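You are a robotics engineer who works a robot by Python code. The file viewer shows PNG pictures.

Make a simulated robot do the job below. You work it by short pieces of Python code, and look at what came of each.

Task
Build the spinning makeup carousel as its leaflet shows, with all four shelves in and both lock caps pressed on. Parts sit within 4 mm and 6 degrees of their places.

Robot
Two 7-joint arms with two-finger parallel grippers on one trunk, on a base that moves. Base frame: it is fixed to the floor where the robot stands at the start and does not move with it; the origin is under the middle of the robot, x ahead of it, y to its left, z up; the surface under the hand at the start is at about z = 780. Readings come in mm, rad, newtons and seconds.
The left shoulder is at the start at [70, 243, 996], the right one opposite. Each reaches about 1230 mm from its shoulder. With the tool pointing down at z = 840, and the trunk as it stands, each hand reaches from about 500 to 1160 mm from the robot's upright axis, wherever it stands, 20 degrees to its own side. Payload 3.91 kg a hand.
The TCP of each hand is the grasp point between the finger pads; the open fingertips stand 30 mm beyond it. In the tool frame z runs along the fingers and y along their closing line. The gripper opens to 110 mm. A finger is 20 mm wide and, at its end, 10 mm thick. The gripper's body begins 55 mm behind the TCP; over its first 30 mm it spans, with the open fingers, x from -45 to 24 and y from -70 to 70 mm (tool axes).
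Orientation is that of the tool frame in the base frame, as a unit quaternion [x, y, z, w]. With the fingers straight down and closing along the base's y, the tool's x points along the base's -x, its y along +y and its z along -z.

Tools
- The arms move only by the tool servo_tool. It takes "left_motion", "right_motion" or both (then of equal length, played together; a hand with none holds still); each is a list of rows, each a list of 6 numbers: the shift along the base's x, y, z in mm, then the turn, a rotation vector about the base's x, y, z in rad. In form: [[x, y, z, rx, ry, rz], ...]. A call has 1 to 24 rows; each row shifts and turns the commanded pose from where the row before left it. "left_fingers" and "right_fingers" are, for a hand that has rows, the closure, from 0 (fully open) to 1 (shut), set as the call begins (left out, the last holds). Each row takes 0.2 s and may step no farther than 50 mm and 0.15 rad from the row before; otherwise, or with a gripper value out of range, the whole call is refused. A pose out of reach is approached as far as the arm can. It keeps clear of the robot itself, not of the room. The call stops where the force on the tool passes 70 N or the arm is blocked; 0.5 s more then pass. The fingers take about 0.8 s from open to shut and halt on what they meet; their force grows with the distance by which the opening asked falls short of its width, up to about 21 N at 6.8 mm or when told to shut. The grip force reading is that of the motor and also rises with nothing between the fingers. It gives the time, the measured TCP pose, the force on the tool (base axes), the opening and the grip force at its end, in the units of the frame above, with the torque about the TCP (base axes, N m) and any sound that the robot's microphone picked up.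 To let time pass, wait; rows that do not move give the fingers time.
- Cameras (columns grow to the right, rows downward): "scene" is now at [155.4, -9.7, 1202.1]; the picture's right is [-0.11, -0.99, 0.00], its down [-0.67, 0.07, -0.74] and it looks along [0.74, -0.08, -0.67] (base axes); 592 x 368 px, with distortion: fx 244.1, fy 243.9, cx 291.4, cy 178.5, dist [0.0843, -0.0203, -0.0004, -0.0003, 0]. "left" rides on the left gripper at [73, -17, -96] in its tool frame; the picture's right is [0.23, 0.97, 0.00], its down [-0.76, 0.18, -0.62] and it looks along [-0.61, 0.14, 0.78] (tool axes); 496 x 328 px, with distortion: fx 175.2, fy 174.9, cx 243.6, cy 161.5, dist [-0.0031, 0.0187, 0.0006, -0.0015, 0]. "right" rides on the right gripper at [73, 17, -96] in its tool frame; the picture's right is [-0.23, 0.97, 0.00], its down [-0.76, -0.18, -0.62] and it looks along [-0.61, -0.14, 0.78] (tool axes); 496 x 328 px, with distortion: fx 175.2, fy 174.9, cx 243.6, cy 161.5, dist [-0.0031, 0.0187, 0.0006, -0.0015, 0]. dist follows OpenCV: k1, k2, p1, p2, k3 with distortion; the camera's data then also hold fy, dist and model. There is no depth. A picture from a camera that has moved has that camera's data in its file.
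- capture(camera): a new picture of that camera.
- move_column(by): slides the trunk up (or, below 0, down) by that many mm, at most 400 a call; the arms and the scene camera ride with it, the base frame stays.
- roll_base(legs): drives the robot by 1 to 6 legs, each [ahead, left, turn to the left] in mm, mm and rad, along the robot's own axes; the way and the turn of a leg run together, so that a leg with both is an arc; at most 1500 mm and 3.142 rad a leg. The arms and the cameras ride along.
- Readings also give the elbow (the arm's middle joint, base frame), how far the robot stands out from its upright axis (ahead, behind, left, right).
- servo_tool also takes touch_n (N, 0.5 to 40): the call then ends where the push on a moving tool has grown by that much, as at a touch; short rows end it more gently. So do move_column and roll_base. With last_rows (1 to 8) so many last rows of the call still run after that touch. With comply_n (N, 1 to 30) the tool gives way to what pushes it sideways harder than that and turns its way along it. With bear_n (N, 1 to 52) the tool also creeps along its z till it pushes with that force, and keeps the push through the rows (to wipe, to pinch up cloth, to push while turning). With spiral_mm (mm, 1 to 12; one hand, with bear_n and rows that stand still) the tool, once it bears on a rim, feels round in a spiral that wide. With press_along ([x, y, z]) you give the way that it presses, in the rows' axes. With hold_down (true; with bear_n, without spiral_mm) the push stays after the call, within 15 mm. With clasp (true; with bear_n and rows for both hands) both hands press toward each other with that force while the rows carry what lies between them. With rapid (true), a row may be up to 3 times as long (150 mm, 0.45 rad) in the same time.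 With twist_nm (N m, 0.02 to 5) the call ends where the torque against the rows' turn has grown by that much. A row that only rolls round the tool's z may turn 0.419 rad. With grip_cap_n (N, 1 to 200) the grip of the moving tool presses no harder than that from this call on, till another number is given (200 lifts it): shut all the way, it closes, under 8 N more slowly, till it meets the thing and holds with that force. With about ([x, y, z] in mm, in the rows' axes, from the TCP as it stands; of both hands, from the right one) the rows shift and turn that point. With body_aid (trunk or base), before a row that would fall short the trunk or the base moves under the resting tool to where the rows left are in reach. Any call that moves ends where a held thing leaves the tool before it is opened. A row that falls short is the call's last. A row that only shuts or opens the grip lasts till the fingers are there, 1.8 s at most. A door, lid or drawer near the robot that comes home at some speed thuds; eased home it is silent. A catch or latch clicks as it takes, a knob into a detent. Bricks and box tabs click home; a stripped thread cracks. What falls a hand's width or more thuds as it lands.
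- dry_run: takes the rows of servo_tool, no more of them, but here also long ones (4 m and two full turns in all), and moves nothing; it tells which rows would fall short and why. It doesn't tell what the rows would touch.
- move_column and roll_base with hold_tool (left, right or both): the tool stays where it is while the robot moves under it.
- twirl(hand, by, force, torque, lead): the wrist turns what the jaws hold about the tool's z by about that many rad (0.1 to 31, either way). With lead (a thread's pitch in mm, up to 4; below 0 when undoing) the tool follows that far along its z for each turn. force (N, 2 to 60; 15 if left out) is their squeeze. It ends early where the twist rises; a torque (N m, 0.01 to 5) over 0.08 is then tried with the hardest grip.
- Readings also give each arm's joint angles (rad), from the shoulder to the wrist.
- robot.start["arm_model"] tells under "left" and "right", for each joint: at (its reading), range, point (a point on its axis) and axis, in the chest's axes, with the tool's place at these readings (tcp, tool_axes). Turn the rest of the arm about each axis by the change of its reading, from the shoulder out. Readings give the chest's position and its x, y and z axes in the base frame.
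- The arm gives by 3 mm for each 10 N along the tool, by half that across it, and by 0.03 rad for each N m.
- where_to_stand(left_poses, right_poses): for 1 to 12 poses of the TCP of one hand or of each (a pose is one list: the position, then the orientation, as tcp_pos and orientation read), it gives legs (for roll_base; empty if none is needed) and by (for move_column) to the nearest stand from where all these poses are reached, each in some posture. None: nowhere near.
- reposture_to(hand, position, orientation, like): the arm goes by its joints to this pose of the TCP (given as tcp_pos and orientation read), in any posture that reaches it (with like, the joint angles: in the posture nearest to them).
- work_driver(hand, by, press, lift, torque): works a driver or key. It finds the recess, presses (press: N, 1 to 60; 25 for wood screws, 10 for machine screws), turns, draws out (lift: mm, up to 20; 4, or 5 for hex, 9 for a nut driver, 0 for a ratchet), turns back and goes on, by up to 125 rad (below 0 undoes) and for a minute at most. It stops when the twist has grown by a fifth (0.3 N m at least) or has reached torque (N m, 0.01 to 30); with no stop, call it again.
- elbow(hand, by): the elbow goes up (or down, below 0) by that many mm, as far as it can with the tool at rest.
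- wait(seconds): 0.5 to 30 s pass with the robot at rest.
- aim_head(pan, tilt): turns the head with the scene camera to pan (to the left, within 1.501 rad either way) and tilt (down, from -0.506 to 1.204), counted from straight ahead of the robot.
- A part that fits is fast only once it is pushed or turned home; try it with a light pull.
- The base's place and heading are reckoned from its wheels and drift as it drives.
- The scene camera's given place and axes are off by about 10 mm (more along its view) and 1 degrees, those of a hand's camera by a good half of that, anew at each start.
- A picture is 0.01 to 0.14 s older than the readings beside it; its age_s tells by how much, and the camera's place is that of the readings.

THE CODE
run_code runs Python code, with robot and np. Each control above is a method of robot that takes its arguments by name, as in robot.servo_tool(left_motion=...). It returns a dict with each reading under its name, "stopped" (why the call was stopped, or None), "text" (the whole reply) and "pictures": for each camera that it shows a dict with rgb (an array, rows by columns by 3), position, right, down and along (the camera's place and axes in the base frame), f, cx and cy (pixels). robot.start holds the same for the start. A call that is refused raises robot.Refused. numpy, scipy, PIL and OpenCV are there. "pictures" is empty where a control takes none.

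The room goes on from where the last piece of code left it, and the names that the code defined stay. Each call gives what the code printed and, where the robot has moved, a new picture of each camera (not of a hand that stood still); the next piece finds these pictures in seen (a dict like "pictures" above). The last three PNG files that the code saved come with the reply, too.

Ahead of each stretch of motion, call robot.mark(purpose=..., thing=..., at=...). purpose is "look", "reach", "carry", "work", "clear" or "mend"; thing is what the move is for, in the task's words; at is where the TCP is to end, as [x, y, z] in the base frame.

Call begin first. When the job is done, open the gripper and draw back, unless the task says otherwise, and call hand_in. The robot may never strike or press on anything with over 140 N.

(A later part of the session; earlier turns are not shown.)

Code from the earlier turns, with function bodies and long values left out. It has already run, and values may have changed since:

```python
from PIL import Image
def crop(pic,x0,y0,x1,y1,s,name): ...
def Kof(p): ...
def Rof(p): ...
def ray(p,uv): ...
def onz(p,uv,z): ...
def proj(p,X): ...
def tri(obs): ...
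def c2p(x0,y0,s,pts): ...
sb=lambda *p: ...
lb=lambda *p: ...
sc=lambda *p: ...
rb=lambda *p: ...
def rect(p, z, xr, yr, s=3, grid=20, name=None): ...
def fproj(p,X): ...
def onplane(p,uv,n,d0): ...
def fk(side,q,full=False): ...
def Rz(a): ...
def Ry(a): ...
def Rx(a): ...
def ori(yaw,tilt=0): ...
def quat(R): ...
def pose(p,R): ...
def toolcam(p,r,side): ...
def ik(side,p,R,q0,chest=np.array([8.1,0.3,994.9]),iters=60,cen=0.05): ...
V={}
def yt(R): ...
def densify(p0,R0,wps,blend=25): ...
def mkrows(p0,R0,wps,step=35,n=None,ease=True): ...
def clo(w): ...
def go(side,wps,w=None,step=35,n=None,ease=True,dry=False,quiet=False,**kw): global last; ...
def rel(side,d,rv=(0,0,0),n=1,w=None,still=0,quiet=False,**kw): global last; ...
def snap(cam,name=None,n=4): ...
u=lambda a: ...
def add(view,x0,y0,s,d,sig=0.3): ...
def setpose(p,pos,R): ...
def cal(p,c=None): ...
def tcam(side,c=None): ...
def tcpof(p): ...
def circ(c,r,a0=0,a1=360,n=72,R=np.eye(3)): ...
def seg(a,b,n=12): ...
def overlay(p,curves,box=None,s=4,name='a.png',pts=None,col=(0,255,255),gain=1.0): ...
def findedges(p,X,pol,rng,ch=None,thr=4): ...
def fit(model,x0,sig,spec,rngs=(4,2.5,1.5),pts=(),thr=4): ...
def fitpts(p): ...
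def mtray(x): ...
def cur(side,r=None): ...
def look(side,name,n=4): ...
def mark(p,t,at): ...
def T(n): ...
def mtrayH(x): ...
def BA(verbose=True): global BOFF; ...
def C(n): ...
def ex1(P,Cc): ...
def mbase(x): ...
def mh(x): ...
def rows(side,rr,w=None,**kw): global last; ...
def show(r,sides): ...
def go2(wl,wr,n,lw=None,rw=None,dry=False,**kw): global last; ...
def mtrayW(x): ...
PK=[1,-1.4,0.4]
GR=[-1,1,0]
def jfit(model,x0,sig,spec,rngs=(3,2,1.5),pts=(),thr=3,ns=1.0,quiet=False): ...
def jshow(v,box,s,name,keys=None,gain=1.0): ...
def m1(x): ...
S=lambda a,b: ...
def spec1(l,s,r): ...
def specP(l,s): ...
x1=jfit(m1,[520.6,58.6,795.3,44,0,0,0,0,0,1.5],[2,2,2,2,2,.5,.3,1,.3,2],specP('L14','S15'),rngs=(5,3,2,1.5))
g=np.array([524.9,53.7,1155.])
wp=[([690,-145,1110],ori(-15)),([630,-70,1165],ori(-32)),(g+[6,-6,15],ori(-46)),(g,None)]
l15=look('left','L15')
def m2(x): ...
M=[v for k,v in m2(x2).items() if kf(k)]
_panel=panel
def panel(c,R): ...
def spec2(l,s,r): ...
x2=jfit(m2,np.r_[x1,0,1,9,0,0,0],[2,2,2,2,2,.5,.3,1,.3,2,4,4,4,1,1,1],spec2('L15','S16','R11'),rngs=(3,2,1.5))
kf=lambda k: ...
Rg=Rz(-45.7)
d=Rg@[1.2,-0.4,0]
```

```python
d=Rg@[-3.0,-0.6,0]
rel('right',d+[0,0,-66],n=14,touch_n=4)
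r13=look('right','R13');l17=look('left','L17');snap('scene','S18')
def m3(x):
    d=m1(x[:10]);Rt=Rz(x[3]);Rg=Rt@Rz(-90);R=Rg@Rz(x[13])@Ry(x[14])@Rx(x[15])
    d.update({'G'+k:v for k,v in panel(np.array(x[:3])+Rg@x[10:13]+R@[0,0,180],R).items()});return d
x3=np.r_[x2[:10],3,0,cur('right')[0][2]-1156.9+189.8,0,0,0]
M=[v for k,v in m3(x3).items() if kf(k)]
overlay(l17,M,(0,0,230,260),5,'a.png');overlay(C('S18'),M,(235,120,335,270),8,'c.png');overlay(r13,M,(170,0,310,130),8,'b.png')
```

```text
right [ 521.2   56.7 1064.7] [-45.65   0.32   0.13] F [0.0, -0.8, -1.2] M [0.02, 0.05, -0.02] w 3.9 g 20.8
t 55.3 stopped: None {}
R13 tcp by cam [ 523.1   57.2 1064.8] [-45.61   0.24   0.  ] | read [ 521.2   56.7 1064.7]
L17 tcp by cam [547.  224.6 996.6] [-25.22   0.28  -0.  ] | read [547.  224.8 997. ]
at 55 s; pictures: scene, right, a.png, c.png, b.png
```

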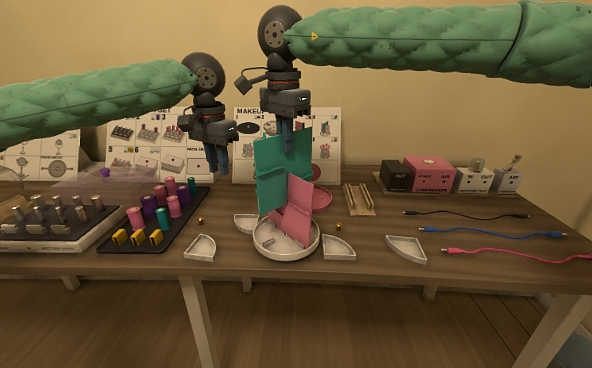

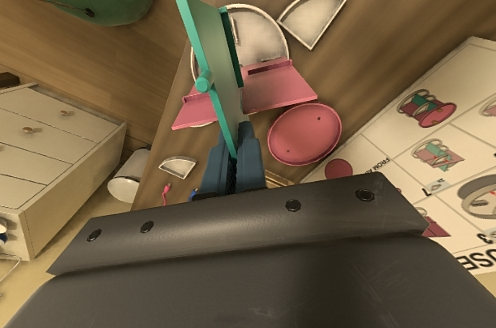

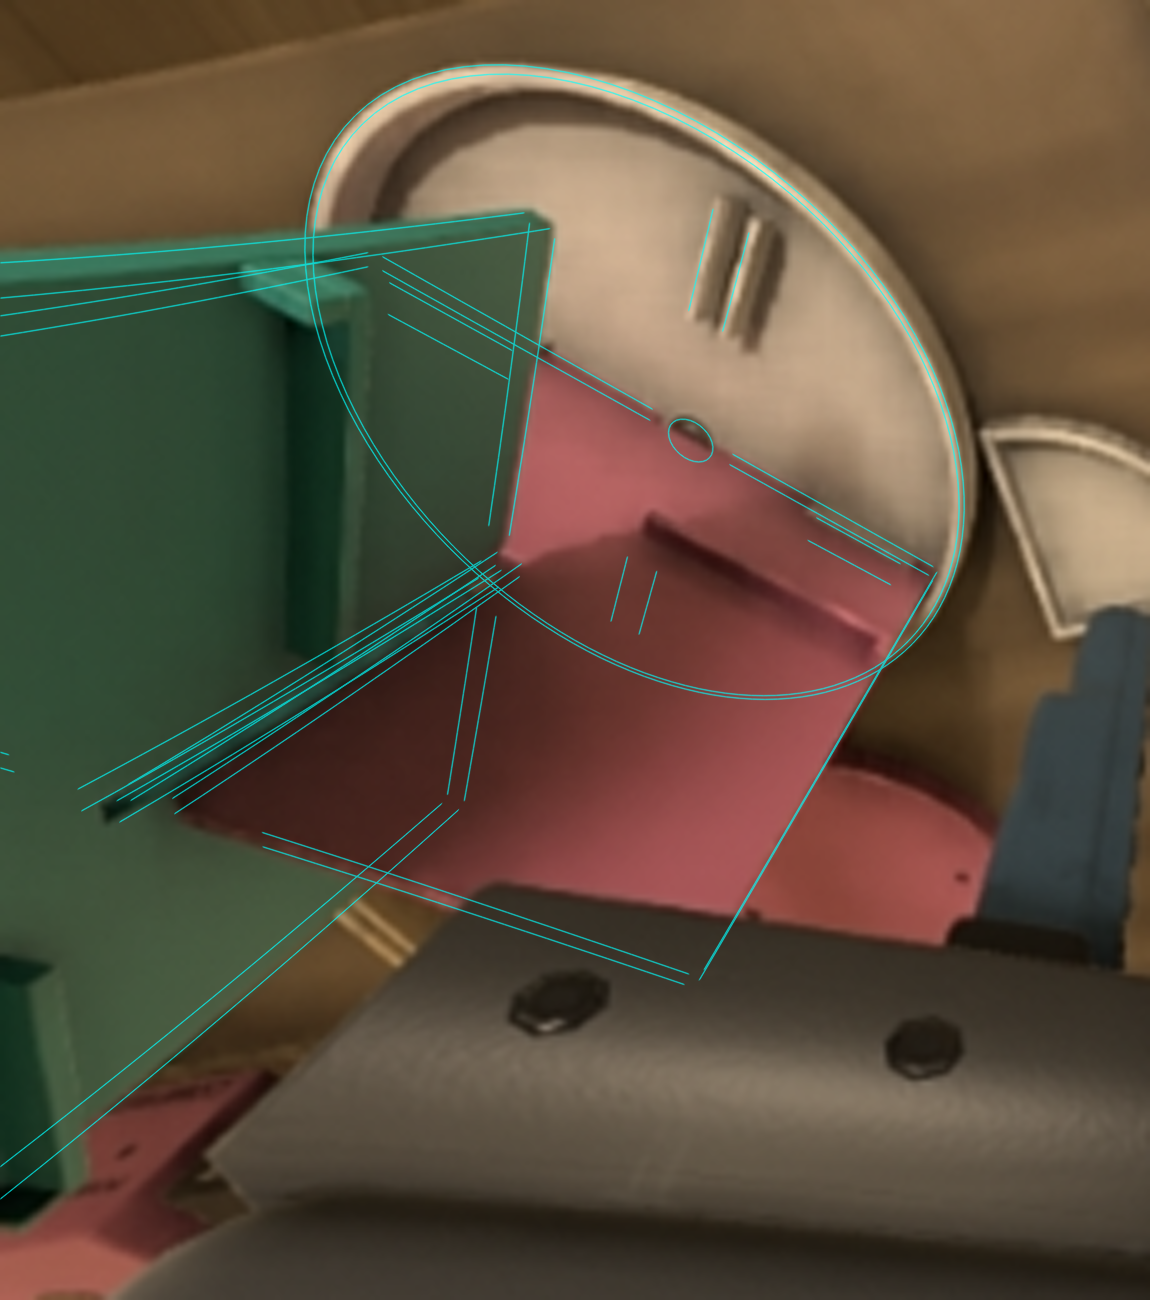

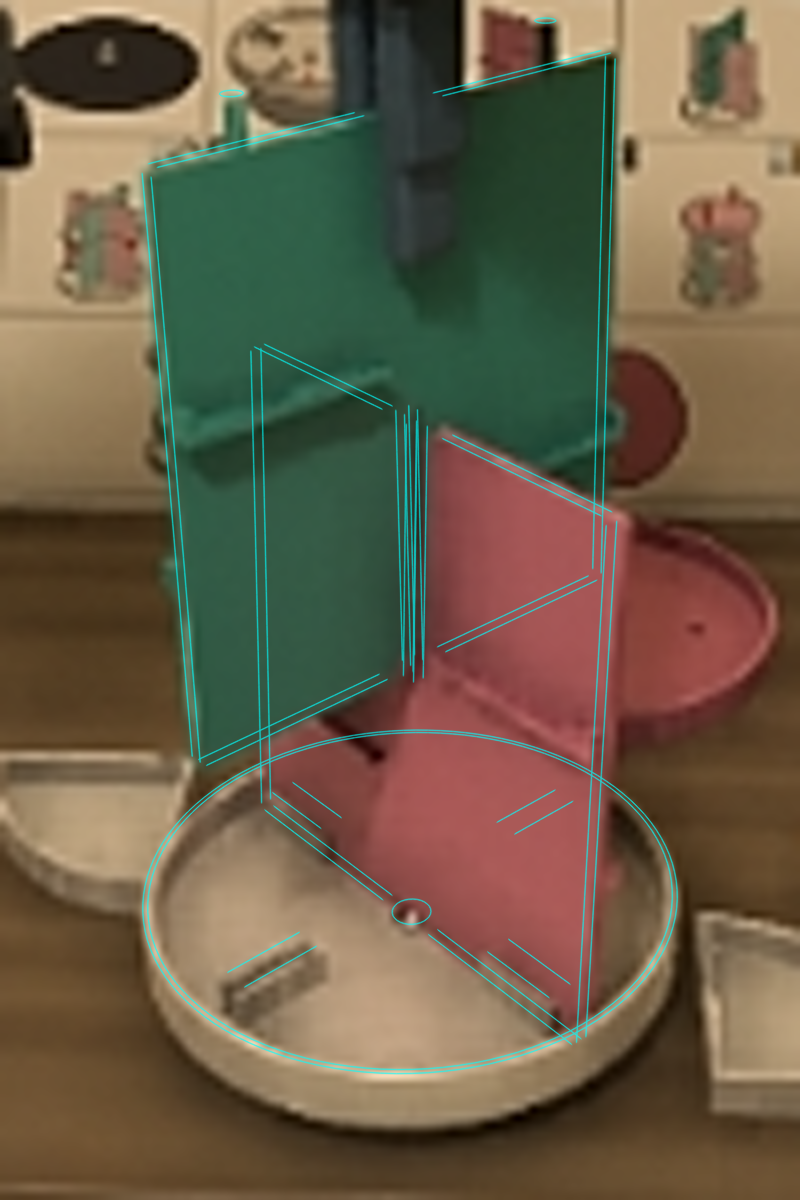

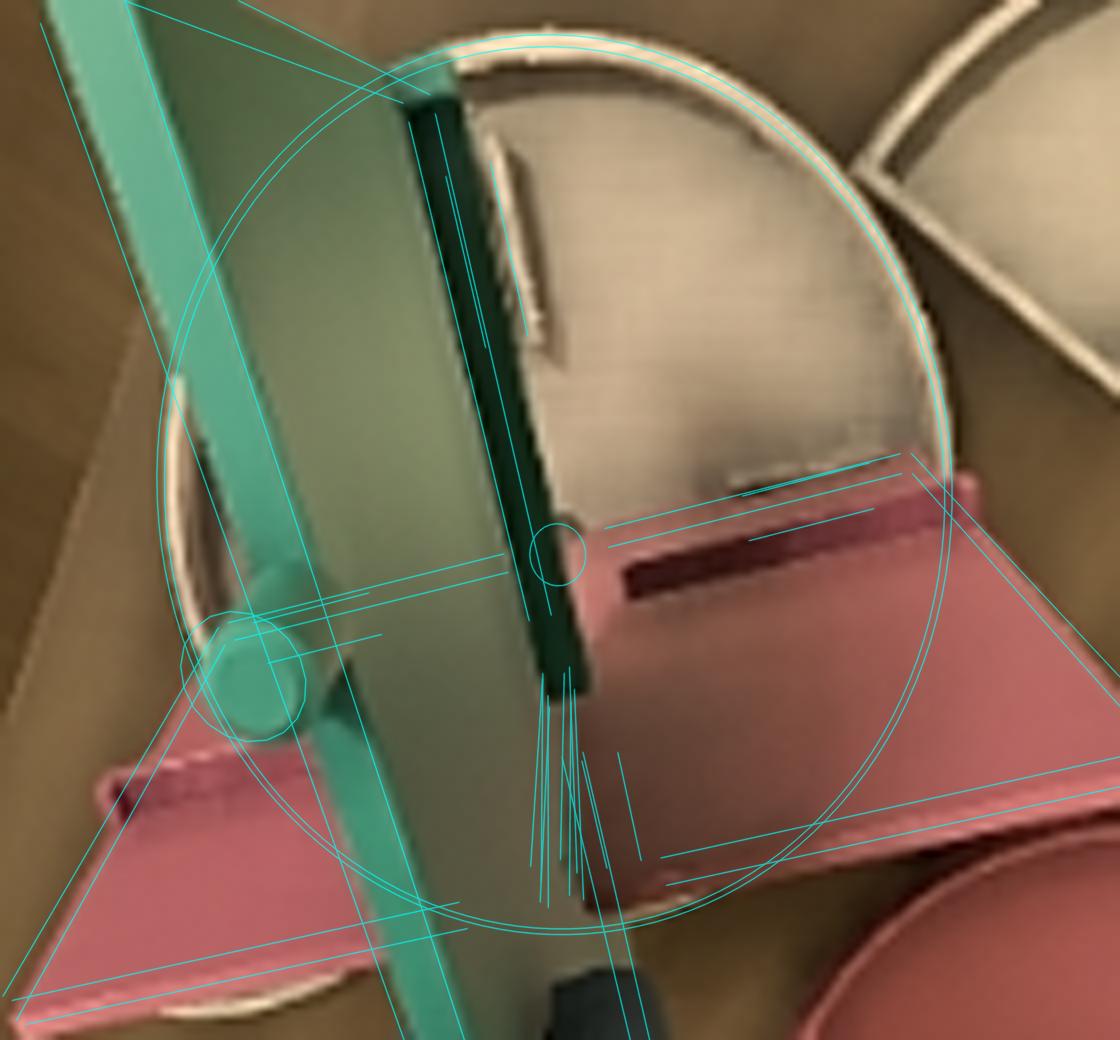

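```python
def spec3(l,s,r):
    return [(l,'o',-1,None,S(57,70)),(l,'m','r',None,S(18,50)),(l,'g1a','r'),(l,'g1b','r'),(l,'efL',0,PK,S(4,22)),(l,'sufL',0,PK,S(3,19)),(l,'tfR',0,PK,S(0,12)),(l,'bnL',0,PK,S(14,20)),(l,'bfL',0,PK,S(0,6)),
    (l,'GbnL',0,GR),(l,'GenR',0,None,S(0,25)),(l,'GefL',0,GR,S(18,30)),(l,'GsdfL',0,None,S(17,20)),
    (s,'m','r',None,S(22,80)),(s,'g1a','r'),(s,'g1b','r'),(s,'enR',0,PK,S(6,30)),(s,'tnR',0,PK),
    (s,'GenL',0,GR),(s,'GefR',0,GR,S(15,40)),(s,'GtnL',0,GR),(s,'GtfL',0,GR,S(4,20)),(s,'GbnR',0,GR),
    (r,'o',-1,None,S(16,38)),(r,'o',-1,None,S(57,63)),(r,'tfR',0,PK),(r,'tnR',0,PK,S(0,14)),(r,'enL',0,PK,S(28,40)),(r,'efL',0,PK,S(20,40)),(r,'GtnR',0,GR,S(0,16)),(r,'Gpegn',0,PK,S(9,16))]
x3=jfit(m3,x3+[0,0,0,0,0,0,0,0,0,.5,0,0,0,0,0,0],[2,2,2,2,1,.5,.3,1,.3,2,4,4,4,1,1,1],spec3('L17','S18','R13'),rngs=(3.5,2,1.5))
jshow('L17',(0,0,230,260),5,'a.png',kf);jshow('R13',(165,0,330,140),8,'c.png',kf)
print('pink at mid height along green',-x3[5]+90*np.radians(x3[9]),'green',x3[10],'| pink top across',x3[4]+180*np.radians(x3[8]),'green',x3[11]-90*np.radians(x3[15]))
```

```text
fit [520.09  58.55 796.31  44.17   0.1    0.41   0.53   0.13  -0.18   3.36   2.77  -0.3   97.92   0.34   0.19  -0.2 ] 
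 sd [0.69 0.7  0.65 0.18 0.3  0.22 0.24 0.22 0.15 0.12 0.29 0.24 0.33 0.18 0.12 0.12]
 cams {'L17': array([ 0.2,  1. , -0.1,  4.4, -0.6,  1.1]), 'R13': array([-0.9, -0.7, -0. , -2.8, -0.4, -0.1]), 'S18': array([ 0.1, -0.1,  0.4,  0.5, -1.2, -0.9])}
   [('L17', 'o', 13, 0.01), ('L17', 'm', 32, 0.05), ('L17', 'g1a', 10, 0.1), ('L17', 'g1b', 10, -0.1), ('L17', 'efL', 18, 0.2), ('L17', 'sufL', 15, -0.1), ('L17', 'tfR', 8, 0.09), ('L17', 'bnL', 6, 0.01), ('L17', 'bfL', 6, -0.1), ('L17', 'GbnL', 20, -0.19), ('L17', 'GenR', 19, -0.0), ('L17', 'GefL', 5, 0.19), ('L17', 'GsdfL', 3, -0.01), ('S18', 'm', 58, -0.0), ('S18', 'g1a', 10, 0.0), ('S18', 'g1b', 10, 0.1), ('S18', 'enR', 21, -0.1), ('S18', 'tnR', 20, -0.2), ('S18', 'GenL', 38, 0.29), ('S18', 'GefR', 25, -0.1), ('S18', 'GtnL', 16, -0.16), ('S18', 'GtfL', 16, -0.16), ('S18', 'GbnR', 20, 0.19), ('R13', 'o', 22, 0.0), ('R13', 'o', 2, -0.43), ('R13', 'tfR', 20, -0.09), ('R13', 'tnR', 14, 0.1), ('R13', 'enL', 12, 0.03), ('R13', 'efL', 20, -0.0), ('R13', 'GtnR', 14, -0.15), ('R13', 'Gpegn', 6, 0.16)]
pink at mid height along green 4.864629531685263 green 2.768396813590891 | pink top across -0.46663160857011776 green 0.015336107027794366
at 55 s; pictures: a.png, c.png
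```

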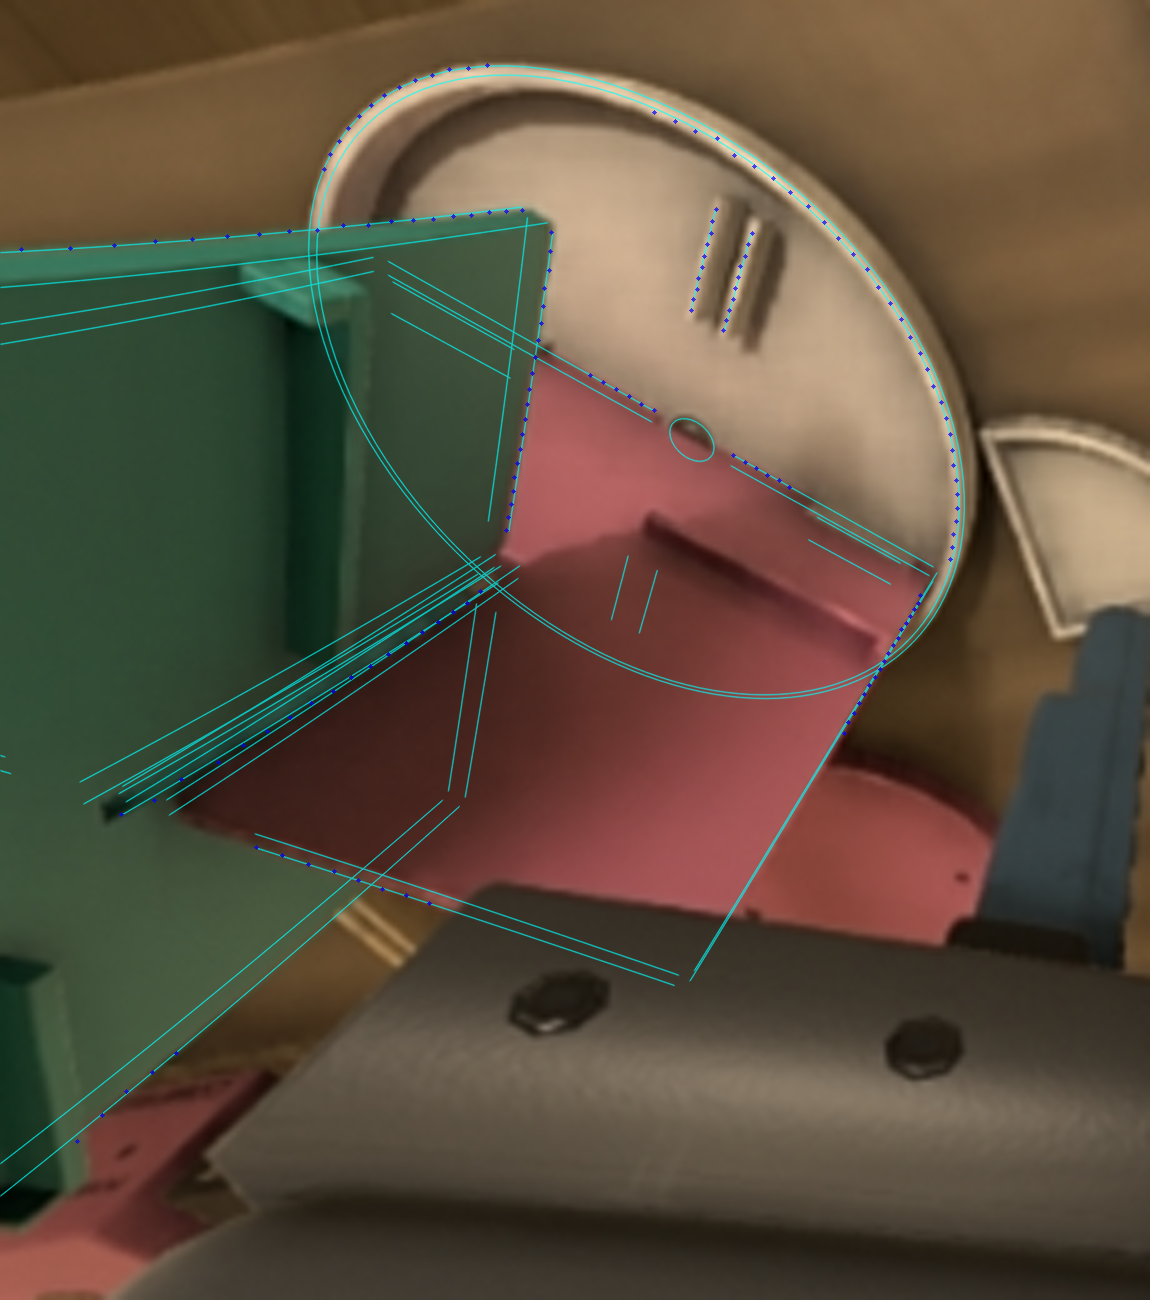

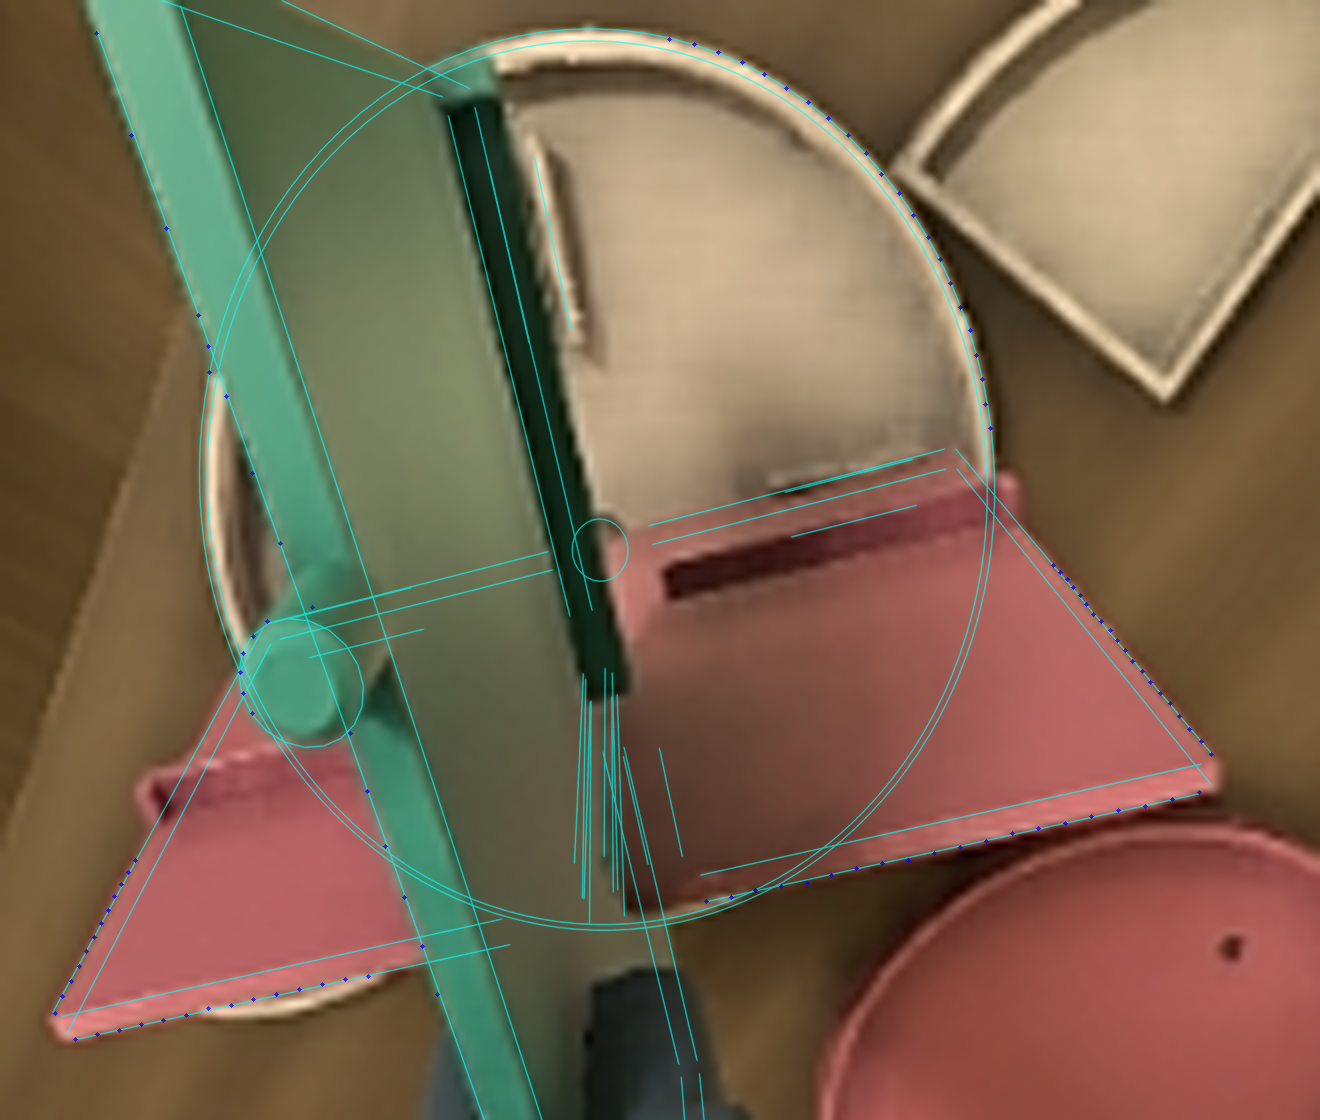

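```python
d=Rg@[1.7,-0.3,0]
rows('right',[d+[0,0,-2],[0,0,-3]]+[[0,0,-2]]*10,touch_n=4)
r14=look('right','R14');l18=look('left','L18');snap('scene','S19')
crop(V['L18'],0,0,230,260,5,'a.png')
```

```text
right [ 521.6   55.  1038.7] [-45.65   0.32   0.13] F [-0.8, -0.2, -0.1] M [0.02, 0.0, -0.02] w 3.9 g 21.3
t 58.1 stopped: None {}
R14 tcp by cam [ 525.    53.5 1039.4] [-45.6    0.24   0.05] | read [ 521.6   55.  1038.7]
L18 tcp by cam [546.9 224.6 996.7] [-25.21   0.28  -0.  ] | read [547.  224.7 997.1]
at 58 s; pictures: scene, right, a.png
```

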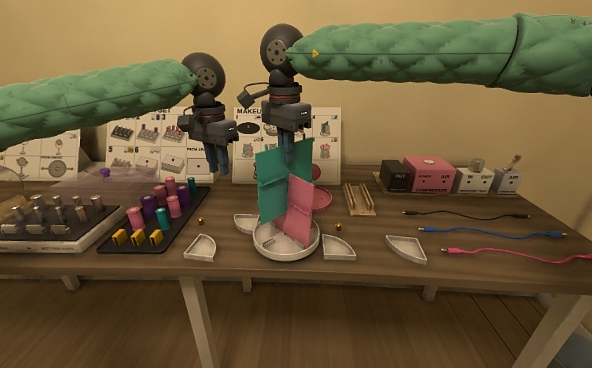

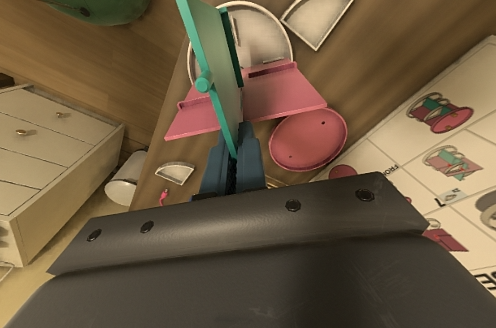

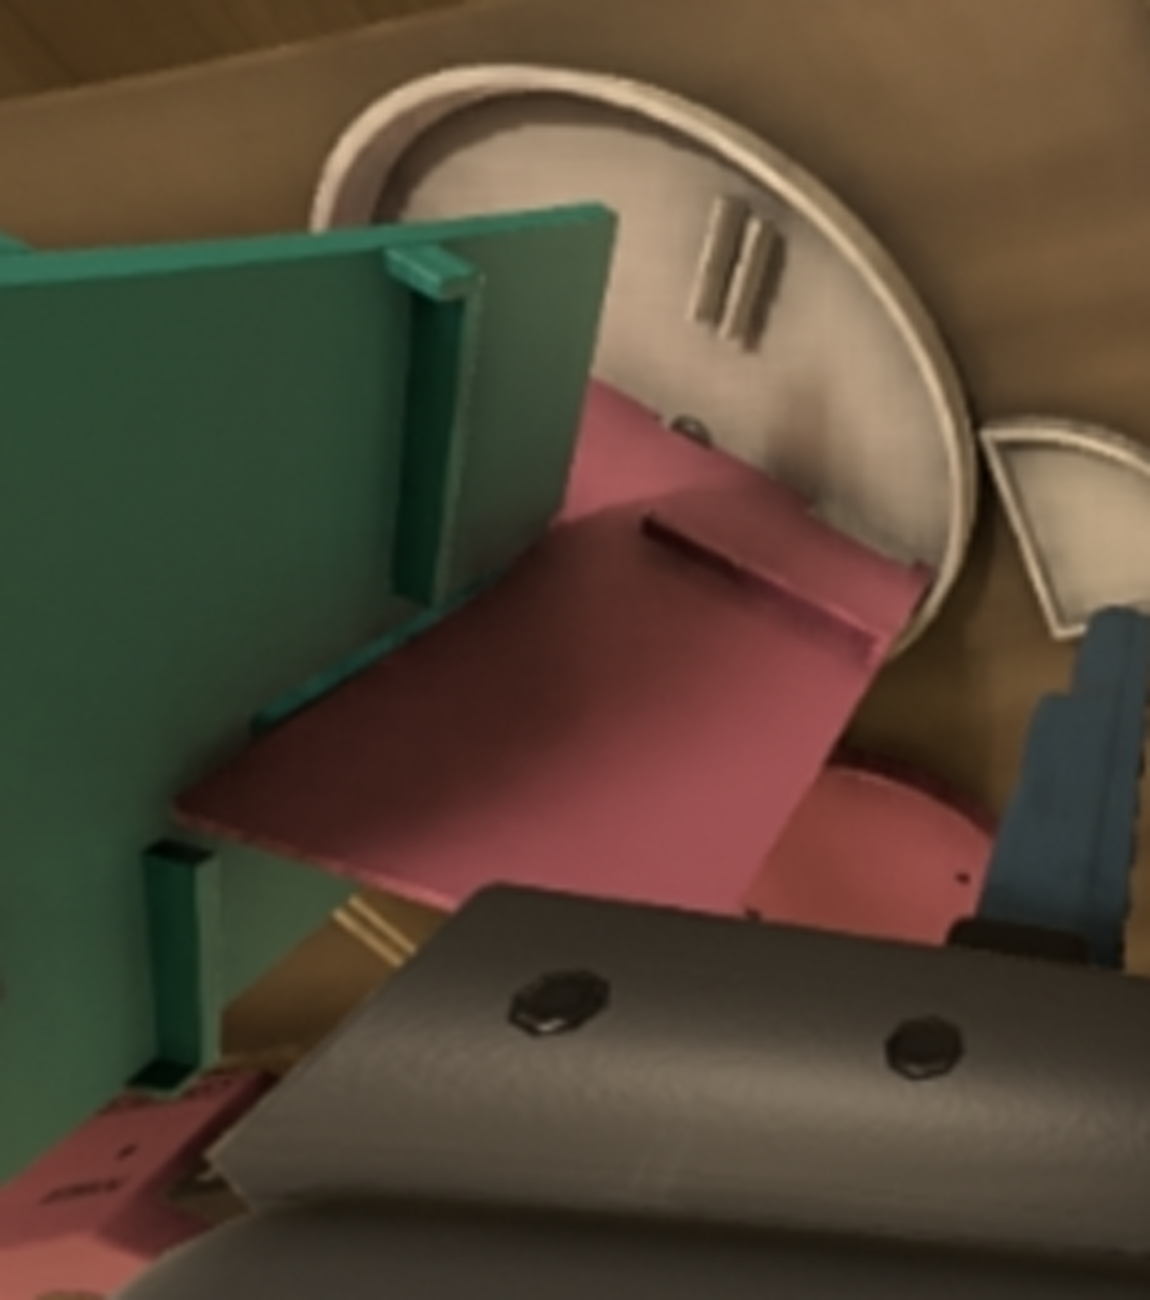

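```python
d=Rg@[-4.5,0,0]
rows('right',[d/4+[0,0,-2.5]]*4+[[0,0,-3.5]]*4,touch_n=5)
r15=look('right','R15');l19=look('left','L19');snap('scene','S20')
sp=[s for s in spec3('L19','S20','R15') if s[1] not in('GsdfL','sufL')]
x3=jfit(m3,np.r_[x3[:9],0.5,0,0,48.5,0,0,0],[2,2,2,2,1,.5,.3,1,.3,2,4,4,4,1,1,1],sp,rngs=(5,3,2,1.5),quiet=True)
jshow('L19',(0,0,230,260),5,'a.png',kf)
def gboxes(side,w):
    sy=-1 if side=='left' else 1;h=w/2
    B={'f1':((-10,h,6),(10,h+10,32)),'f2':((-10,-h-10,6),(10,-h,32)),'F1':((-11,h,-52),(11,h+15,6)),'F2':((-11,-h-15,-52),(11,-h,6)),
    'rail':((-24,-57,-72),(24,57,-52)),'body':((-25,-60,-99),(25,60,-71)),'motor':((-45,-25,-101),(-24,25,-62)),'flange':((-38,-38,-135),(38,38,-99)),'cam':((66,sy*20-18,-130),(102,sy*20+18,-86))}
    return B
def bedges(a,b,n=8):
    import itertools
    c=np.array(list(itertools.product(*zip(a,b))),float)
    return [seg(c[i],c[j],n) for i in range(8) for j in range(i) if bin(i^j).count('1')==1]
def gcurves(side,p,R,w): return [e@R.T+p for a,b in gboxes(side,w).values() for e in bedges(a,b)]
ims=[overlay(C('S7'),gcurves('left',*tcpof(V['L7']),3.4),(235,135,315,225),8,None,gain=1.8),overlay(C('S16'),gcurves('right',*tcpof(V['R11']),4),(222,0,322,90),8,None,gain=1.8)]
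Image.fromarray(np.hstack(ims)).save('b.png')
crop(np.clip(V['S20']['rgb']*1.8,0,255).astype(np.uint8),170,45,330,180,8,'c.png')
```

```text
right [ 519.2   56.7 1015.3] [-45.65   0.21   0.09] F [0.3, 0.5, -1.0] M [0.0, 0.01, -0.01] w 3.9 g 20.8
t 60.1 stopped: None {}
R15 tcp by cam [ 521.2   58.3 1014.8] [-45.78   0.16   0.09] | read [ 519.2   56.7 1015.3]
L19 tcp by cam [547.  224.5 996.6] [-25.22   0.28  -0.  ] | read [547.1 224.7 997. ]
fit [520.63  58.77 795.44  44.16  -0.25   0.19   0.66   0.01  -0.24   1.12   0.08  -1.87  48.35   0.15  -0.21  -0.19] 
 sd [0.68 0.69 0.65 0.18 0.3  0.26 0.24 0.23 0.17 0.14 0.28 0.21 0.36 0.18 0.17 0.12]
at 60 s; pictures: scene, right, a.png, b.png, c.png
```

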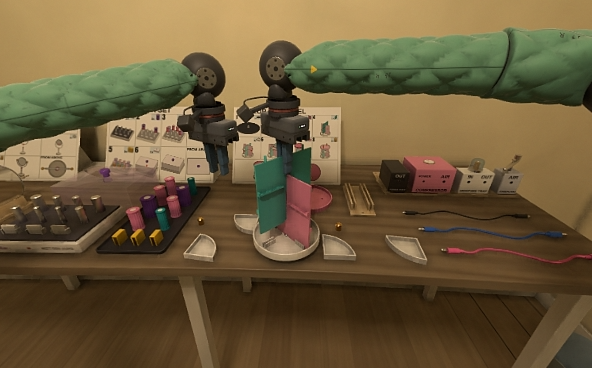

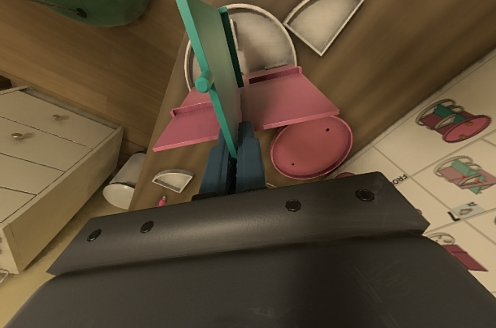

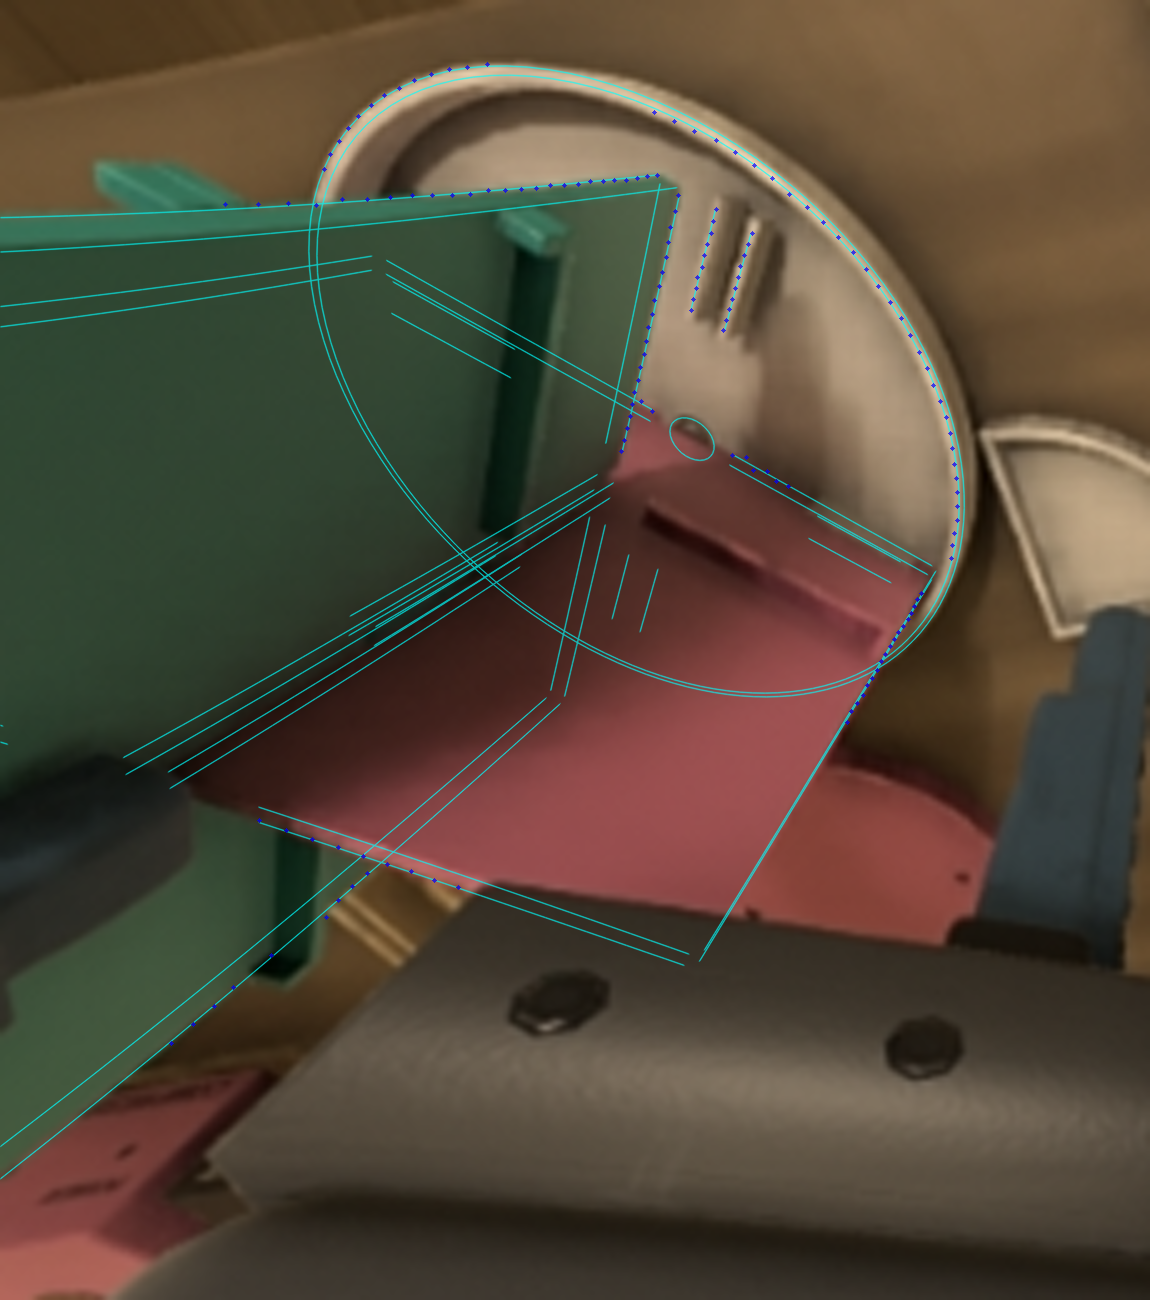

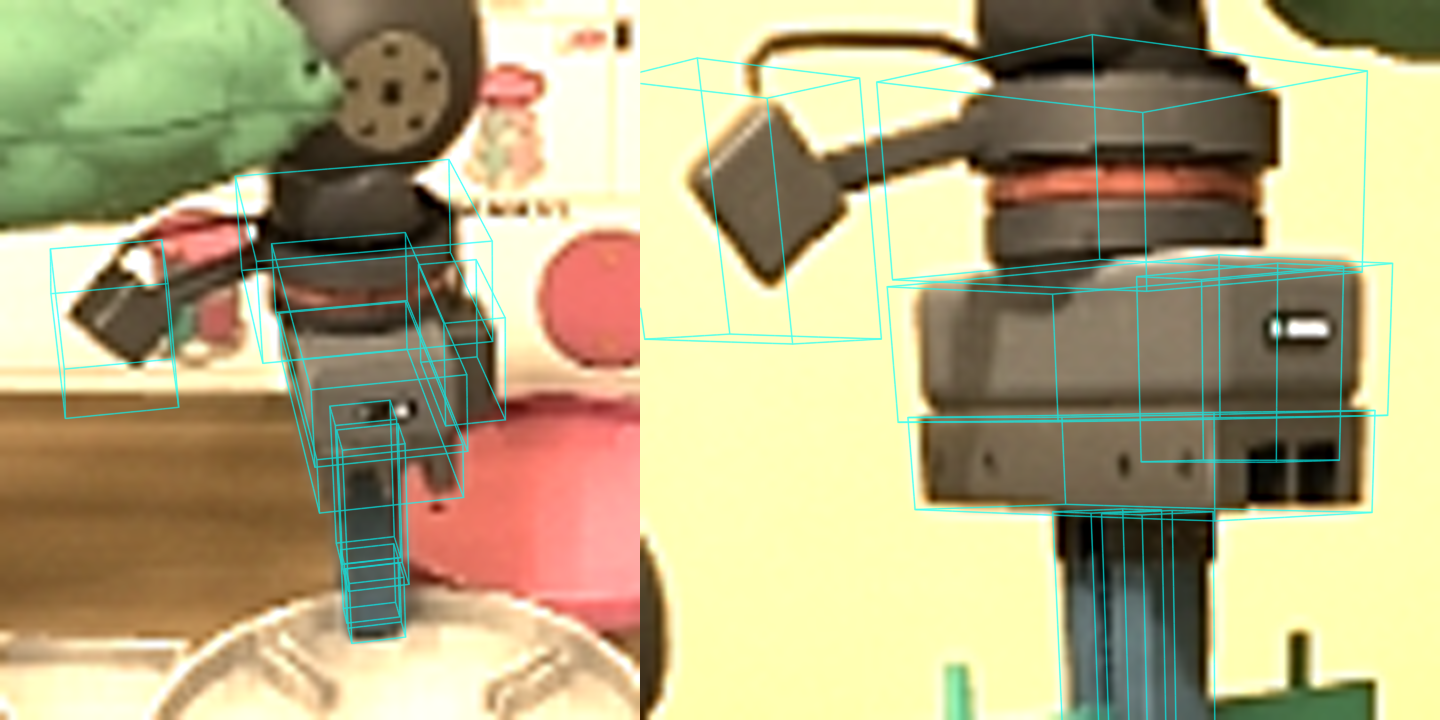

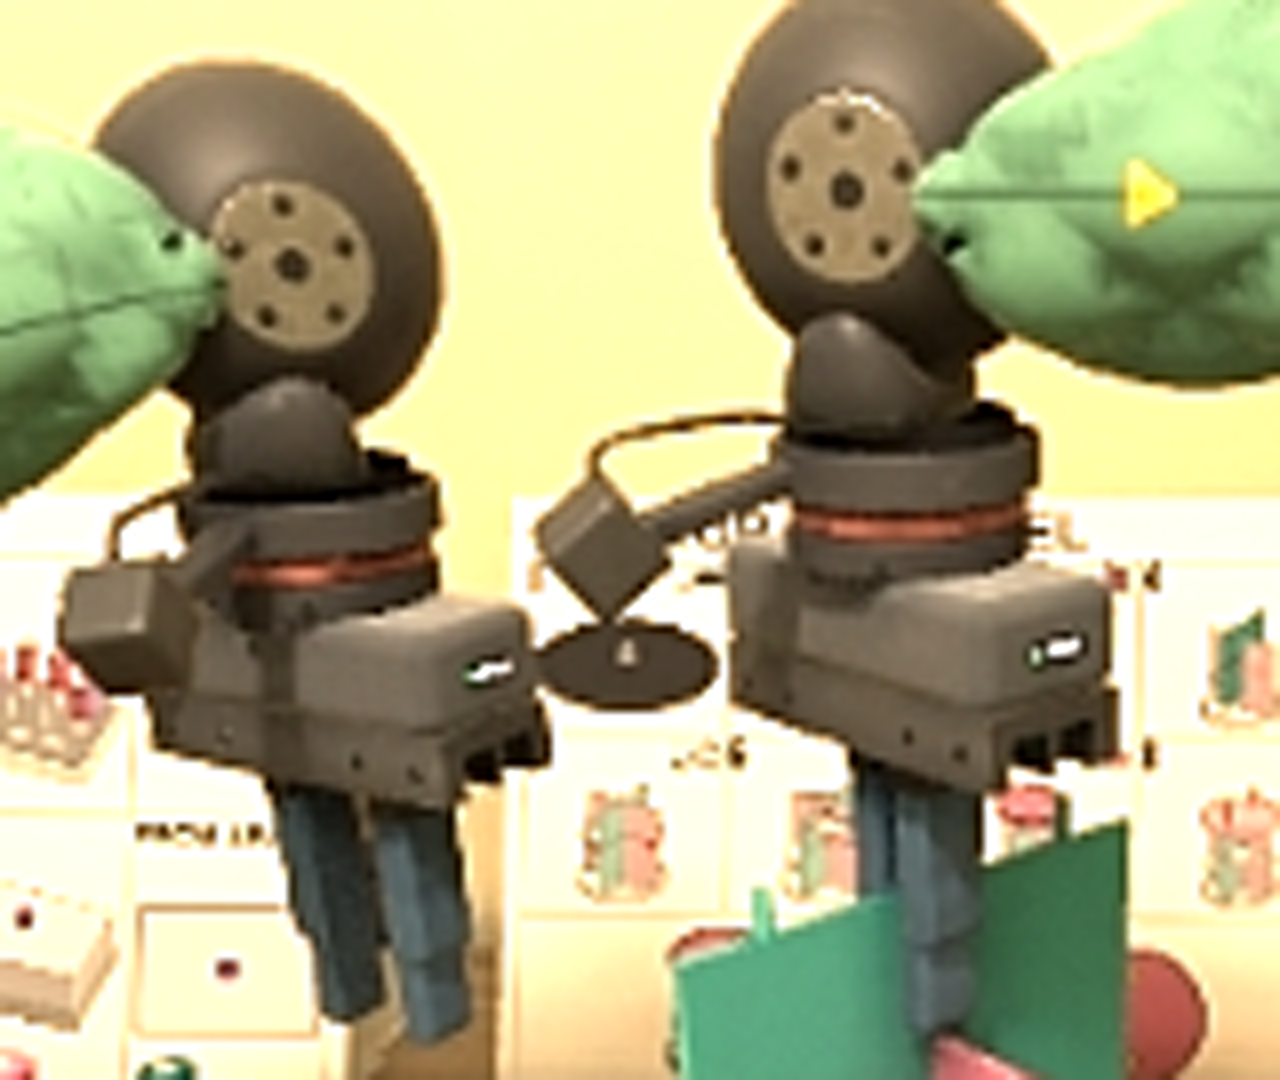

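```python
from scipy.spatial import cKDTree
def gboxes(side,w):
    sy=-1 if side=='left' else 1;h=w/2
    return {'f1':((-10,h,6),(10,h+10,32)),'f2':((-10,-h-10,6),(10,-h,32)),'F1':((-11,h,-54),(11,h+15,6)),'F2':((-11,-h-15,-54),(11,-h,6)),
    'rail':((-22.5,-55.5,-72),(22.5,55.5,-53)),'body':((-24,-56,-100),(24,56,-72)),'motor':((-45,-22,-101),(-24,22,-62)),'flange':((-34,-34,-135),(34,34,-99)),'cam':((64,sy*20-18,-130),(102,sy*20+18,-90)),'wrist':((-45,-45,-240),(45,45,-140))}
def bsurf(a,b,h=4):
    g=np.stack(np.meshgrid(*[np.linspace(a[k],b[k],int(np.ceil((b[k]-a[k])/h))+1) for k in range(3)],indexing='ij'),-1).reshape(-1,3)
    return g[(np.isclose(g,a)|np.isclose(g,b)).any(1)]
def gpts(side,w,h=4): return {k:bsurf(a,b,h) for k,(a,b) in gboxes(side,w).items()}
def bdist(X,obs):
    best=(1e9,'')
    for nm,(c,R,a,b) in obs.items():
        q=(X-c)@R;d=np.maximum(np.array(a)-q,q-np.array(b));sd=(np.linalg.norm(np.maximum(d,0),axis=1)+np.minimum(d.max(1),0)).min()
        if sd<best[0]:best=(round(float(sd),1),nm)
    return best
def gobs(side,w,pr=None):
    p,R=pr or cur(side);return {side[0]+k:(p,R,a,b) for k,(a,b) in gboxes(side,w).items()}
def pathclear(side,wps,w,obs,start=None,extra={},step=12):
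    G=dict(gpts(side,w),**extra);s,Ps,sl=densify(*(start or cur(side)),wps);out=[]
    for t in np.linspace(0,s[-1],int(s[-1]/step)+2):
        p=np.array([np.interp(t,s,Ps[:,k]) for k in range(3)]);R=sl(t).as_matrix()
        out.append(min(bdist(X@R.T+p,obs)+(k,) for k,X in G.items()))
    print('clear',[o[0] for o in out],min(out))
gc=np.array([519.6,57.7,843.8]);Rg=Rz(-45.7)
obs=dict(gobs('right',4),green=(gc,Rg,(-82,-2,0),(82,2,180)),peg=(gc,Rg,(-58,-3,180),(-52,3,194)),led=(gc,Rg,(-82,-10,105),(-10,0,125)),pink=(np.array([520.6,58.7,795.5]),Rz(44.2),(-82,-10,0),(82,10,180)))
Rl=ori(-45.7,75);gl=gc+Rg@[-54,0,180-22]-32*Rl[:,2];pre=gl-42*Rl[:,2];print(gl,pre)
wp=[([440,185,1015],ori(-40,58)),(pre,Rl)]
pathclear('left',wp+[(gl,None)],24,obs);go('left',wp+[(gl,None),(gl-[0,0,50],None)],dry=True)
```

```text
[ 460.298  118.469 1010.082] [ 431.964  147.504 1020.953]
clear [36.5, 33.1, 30.8, 28.4, 26.0, 23.3, 20.5, 17.7, 14.9, 12.5, 13.0, 16.1, 20.6, 25.3, 29.7, 31.5, 31.3, 32.0, 33.4, 35.3, 38.1, 41.7, 42.7, 40.1, 37.8, 35.8, 34.2, 33.1, 32.4, 31.6, 28.0, 24.9, 22.4, 20.1, 18.0, 15.8, 14.0, 13.7, 10.8, 10.0, 10.0, 10.0] (10.0, 'green', 'F1')
every row is in reach
at 60 s; pictures: scene
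```

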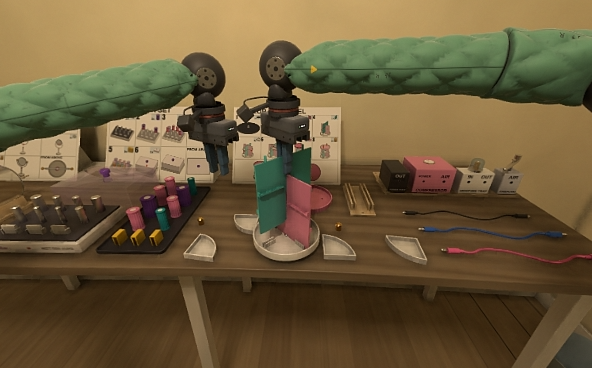

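```python
wp=[([470,212,1010],ori(-36,42)),(pre,Rl)]
pathclear('left',wp,24,obs)
mark('reach','green panel',gl)
go('left',wp,step=34)
l20=look('left','L20');snap('scene','S21')
overlay(l20,[v for k,v in m3(x3).items() if kf(k)],(80,0,420,240),4,'a.png')
```

```text
clear [36.5, 33.7, 32.0, 30.2, 28.3, 26.2, 24.0, 21.8, 19.6, 18.2, 19.3, 22.1, 26.2, 30.8, 35.6, 40.3, 41.5, 42.3, 43.6, 45.6, 48.3, 51.6, 52.7, 53.0, 48.3, 43.7, 39.2, 34.8, 30.5, 26.3, 22.5, 19.1, 16.5, 15.0, 14.0, 13.1, 12.1, 12.2, 14.1] (12.1, 'green', 'f2')
left [ 430.5  147.9 1020.2] [-45.65  74.93   0.02] F [-0.7, -0.2, -0.3] M [-0.03, -0.02, 0.0] w 23.6 g 0.0
t 63.7 stopped: None {}
L20 tcp by cam [ 431.   147.4 1023.5] [-45.58  74.87  -0.08] | read [ 430.5  147.9 1020.2]
at 64 s; pictures: scene, left, a.png
```

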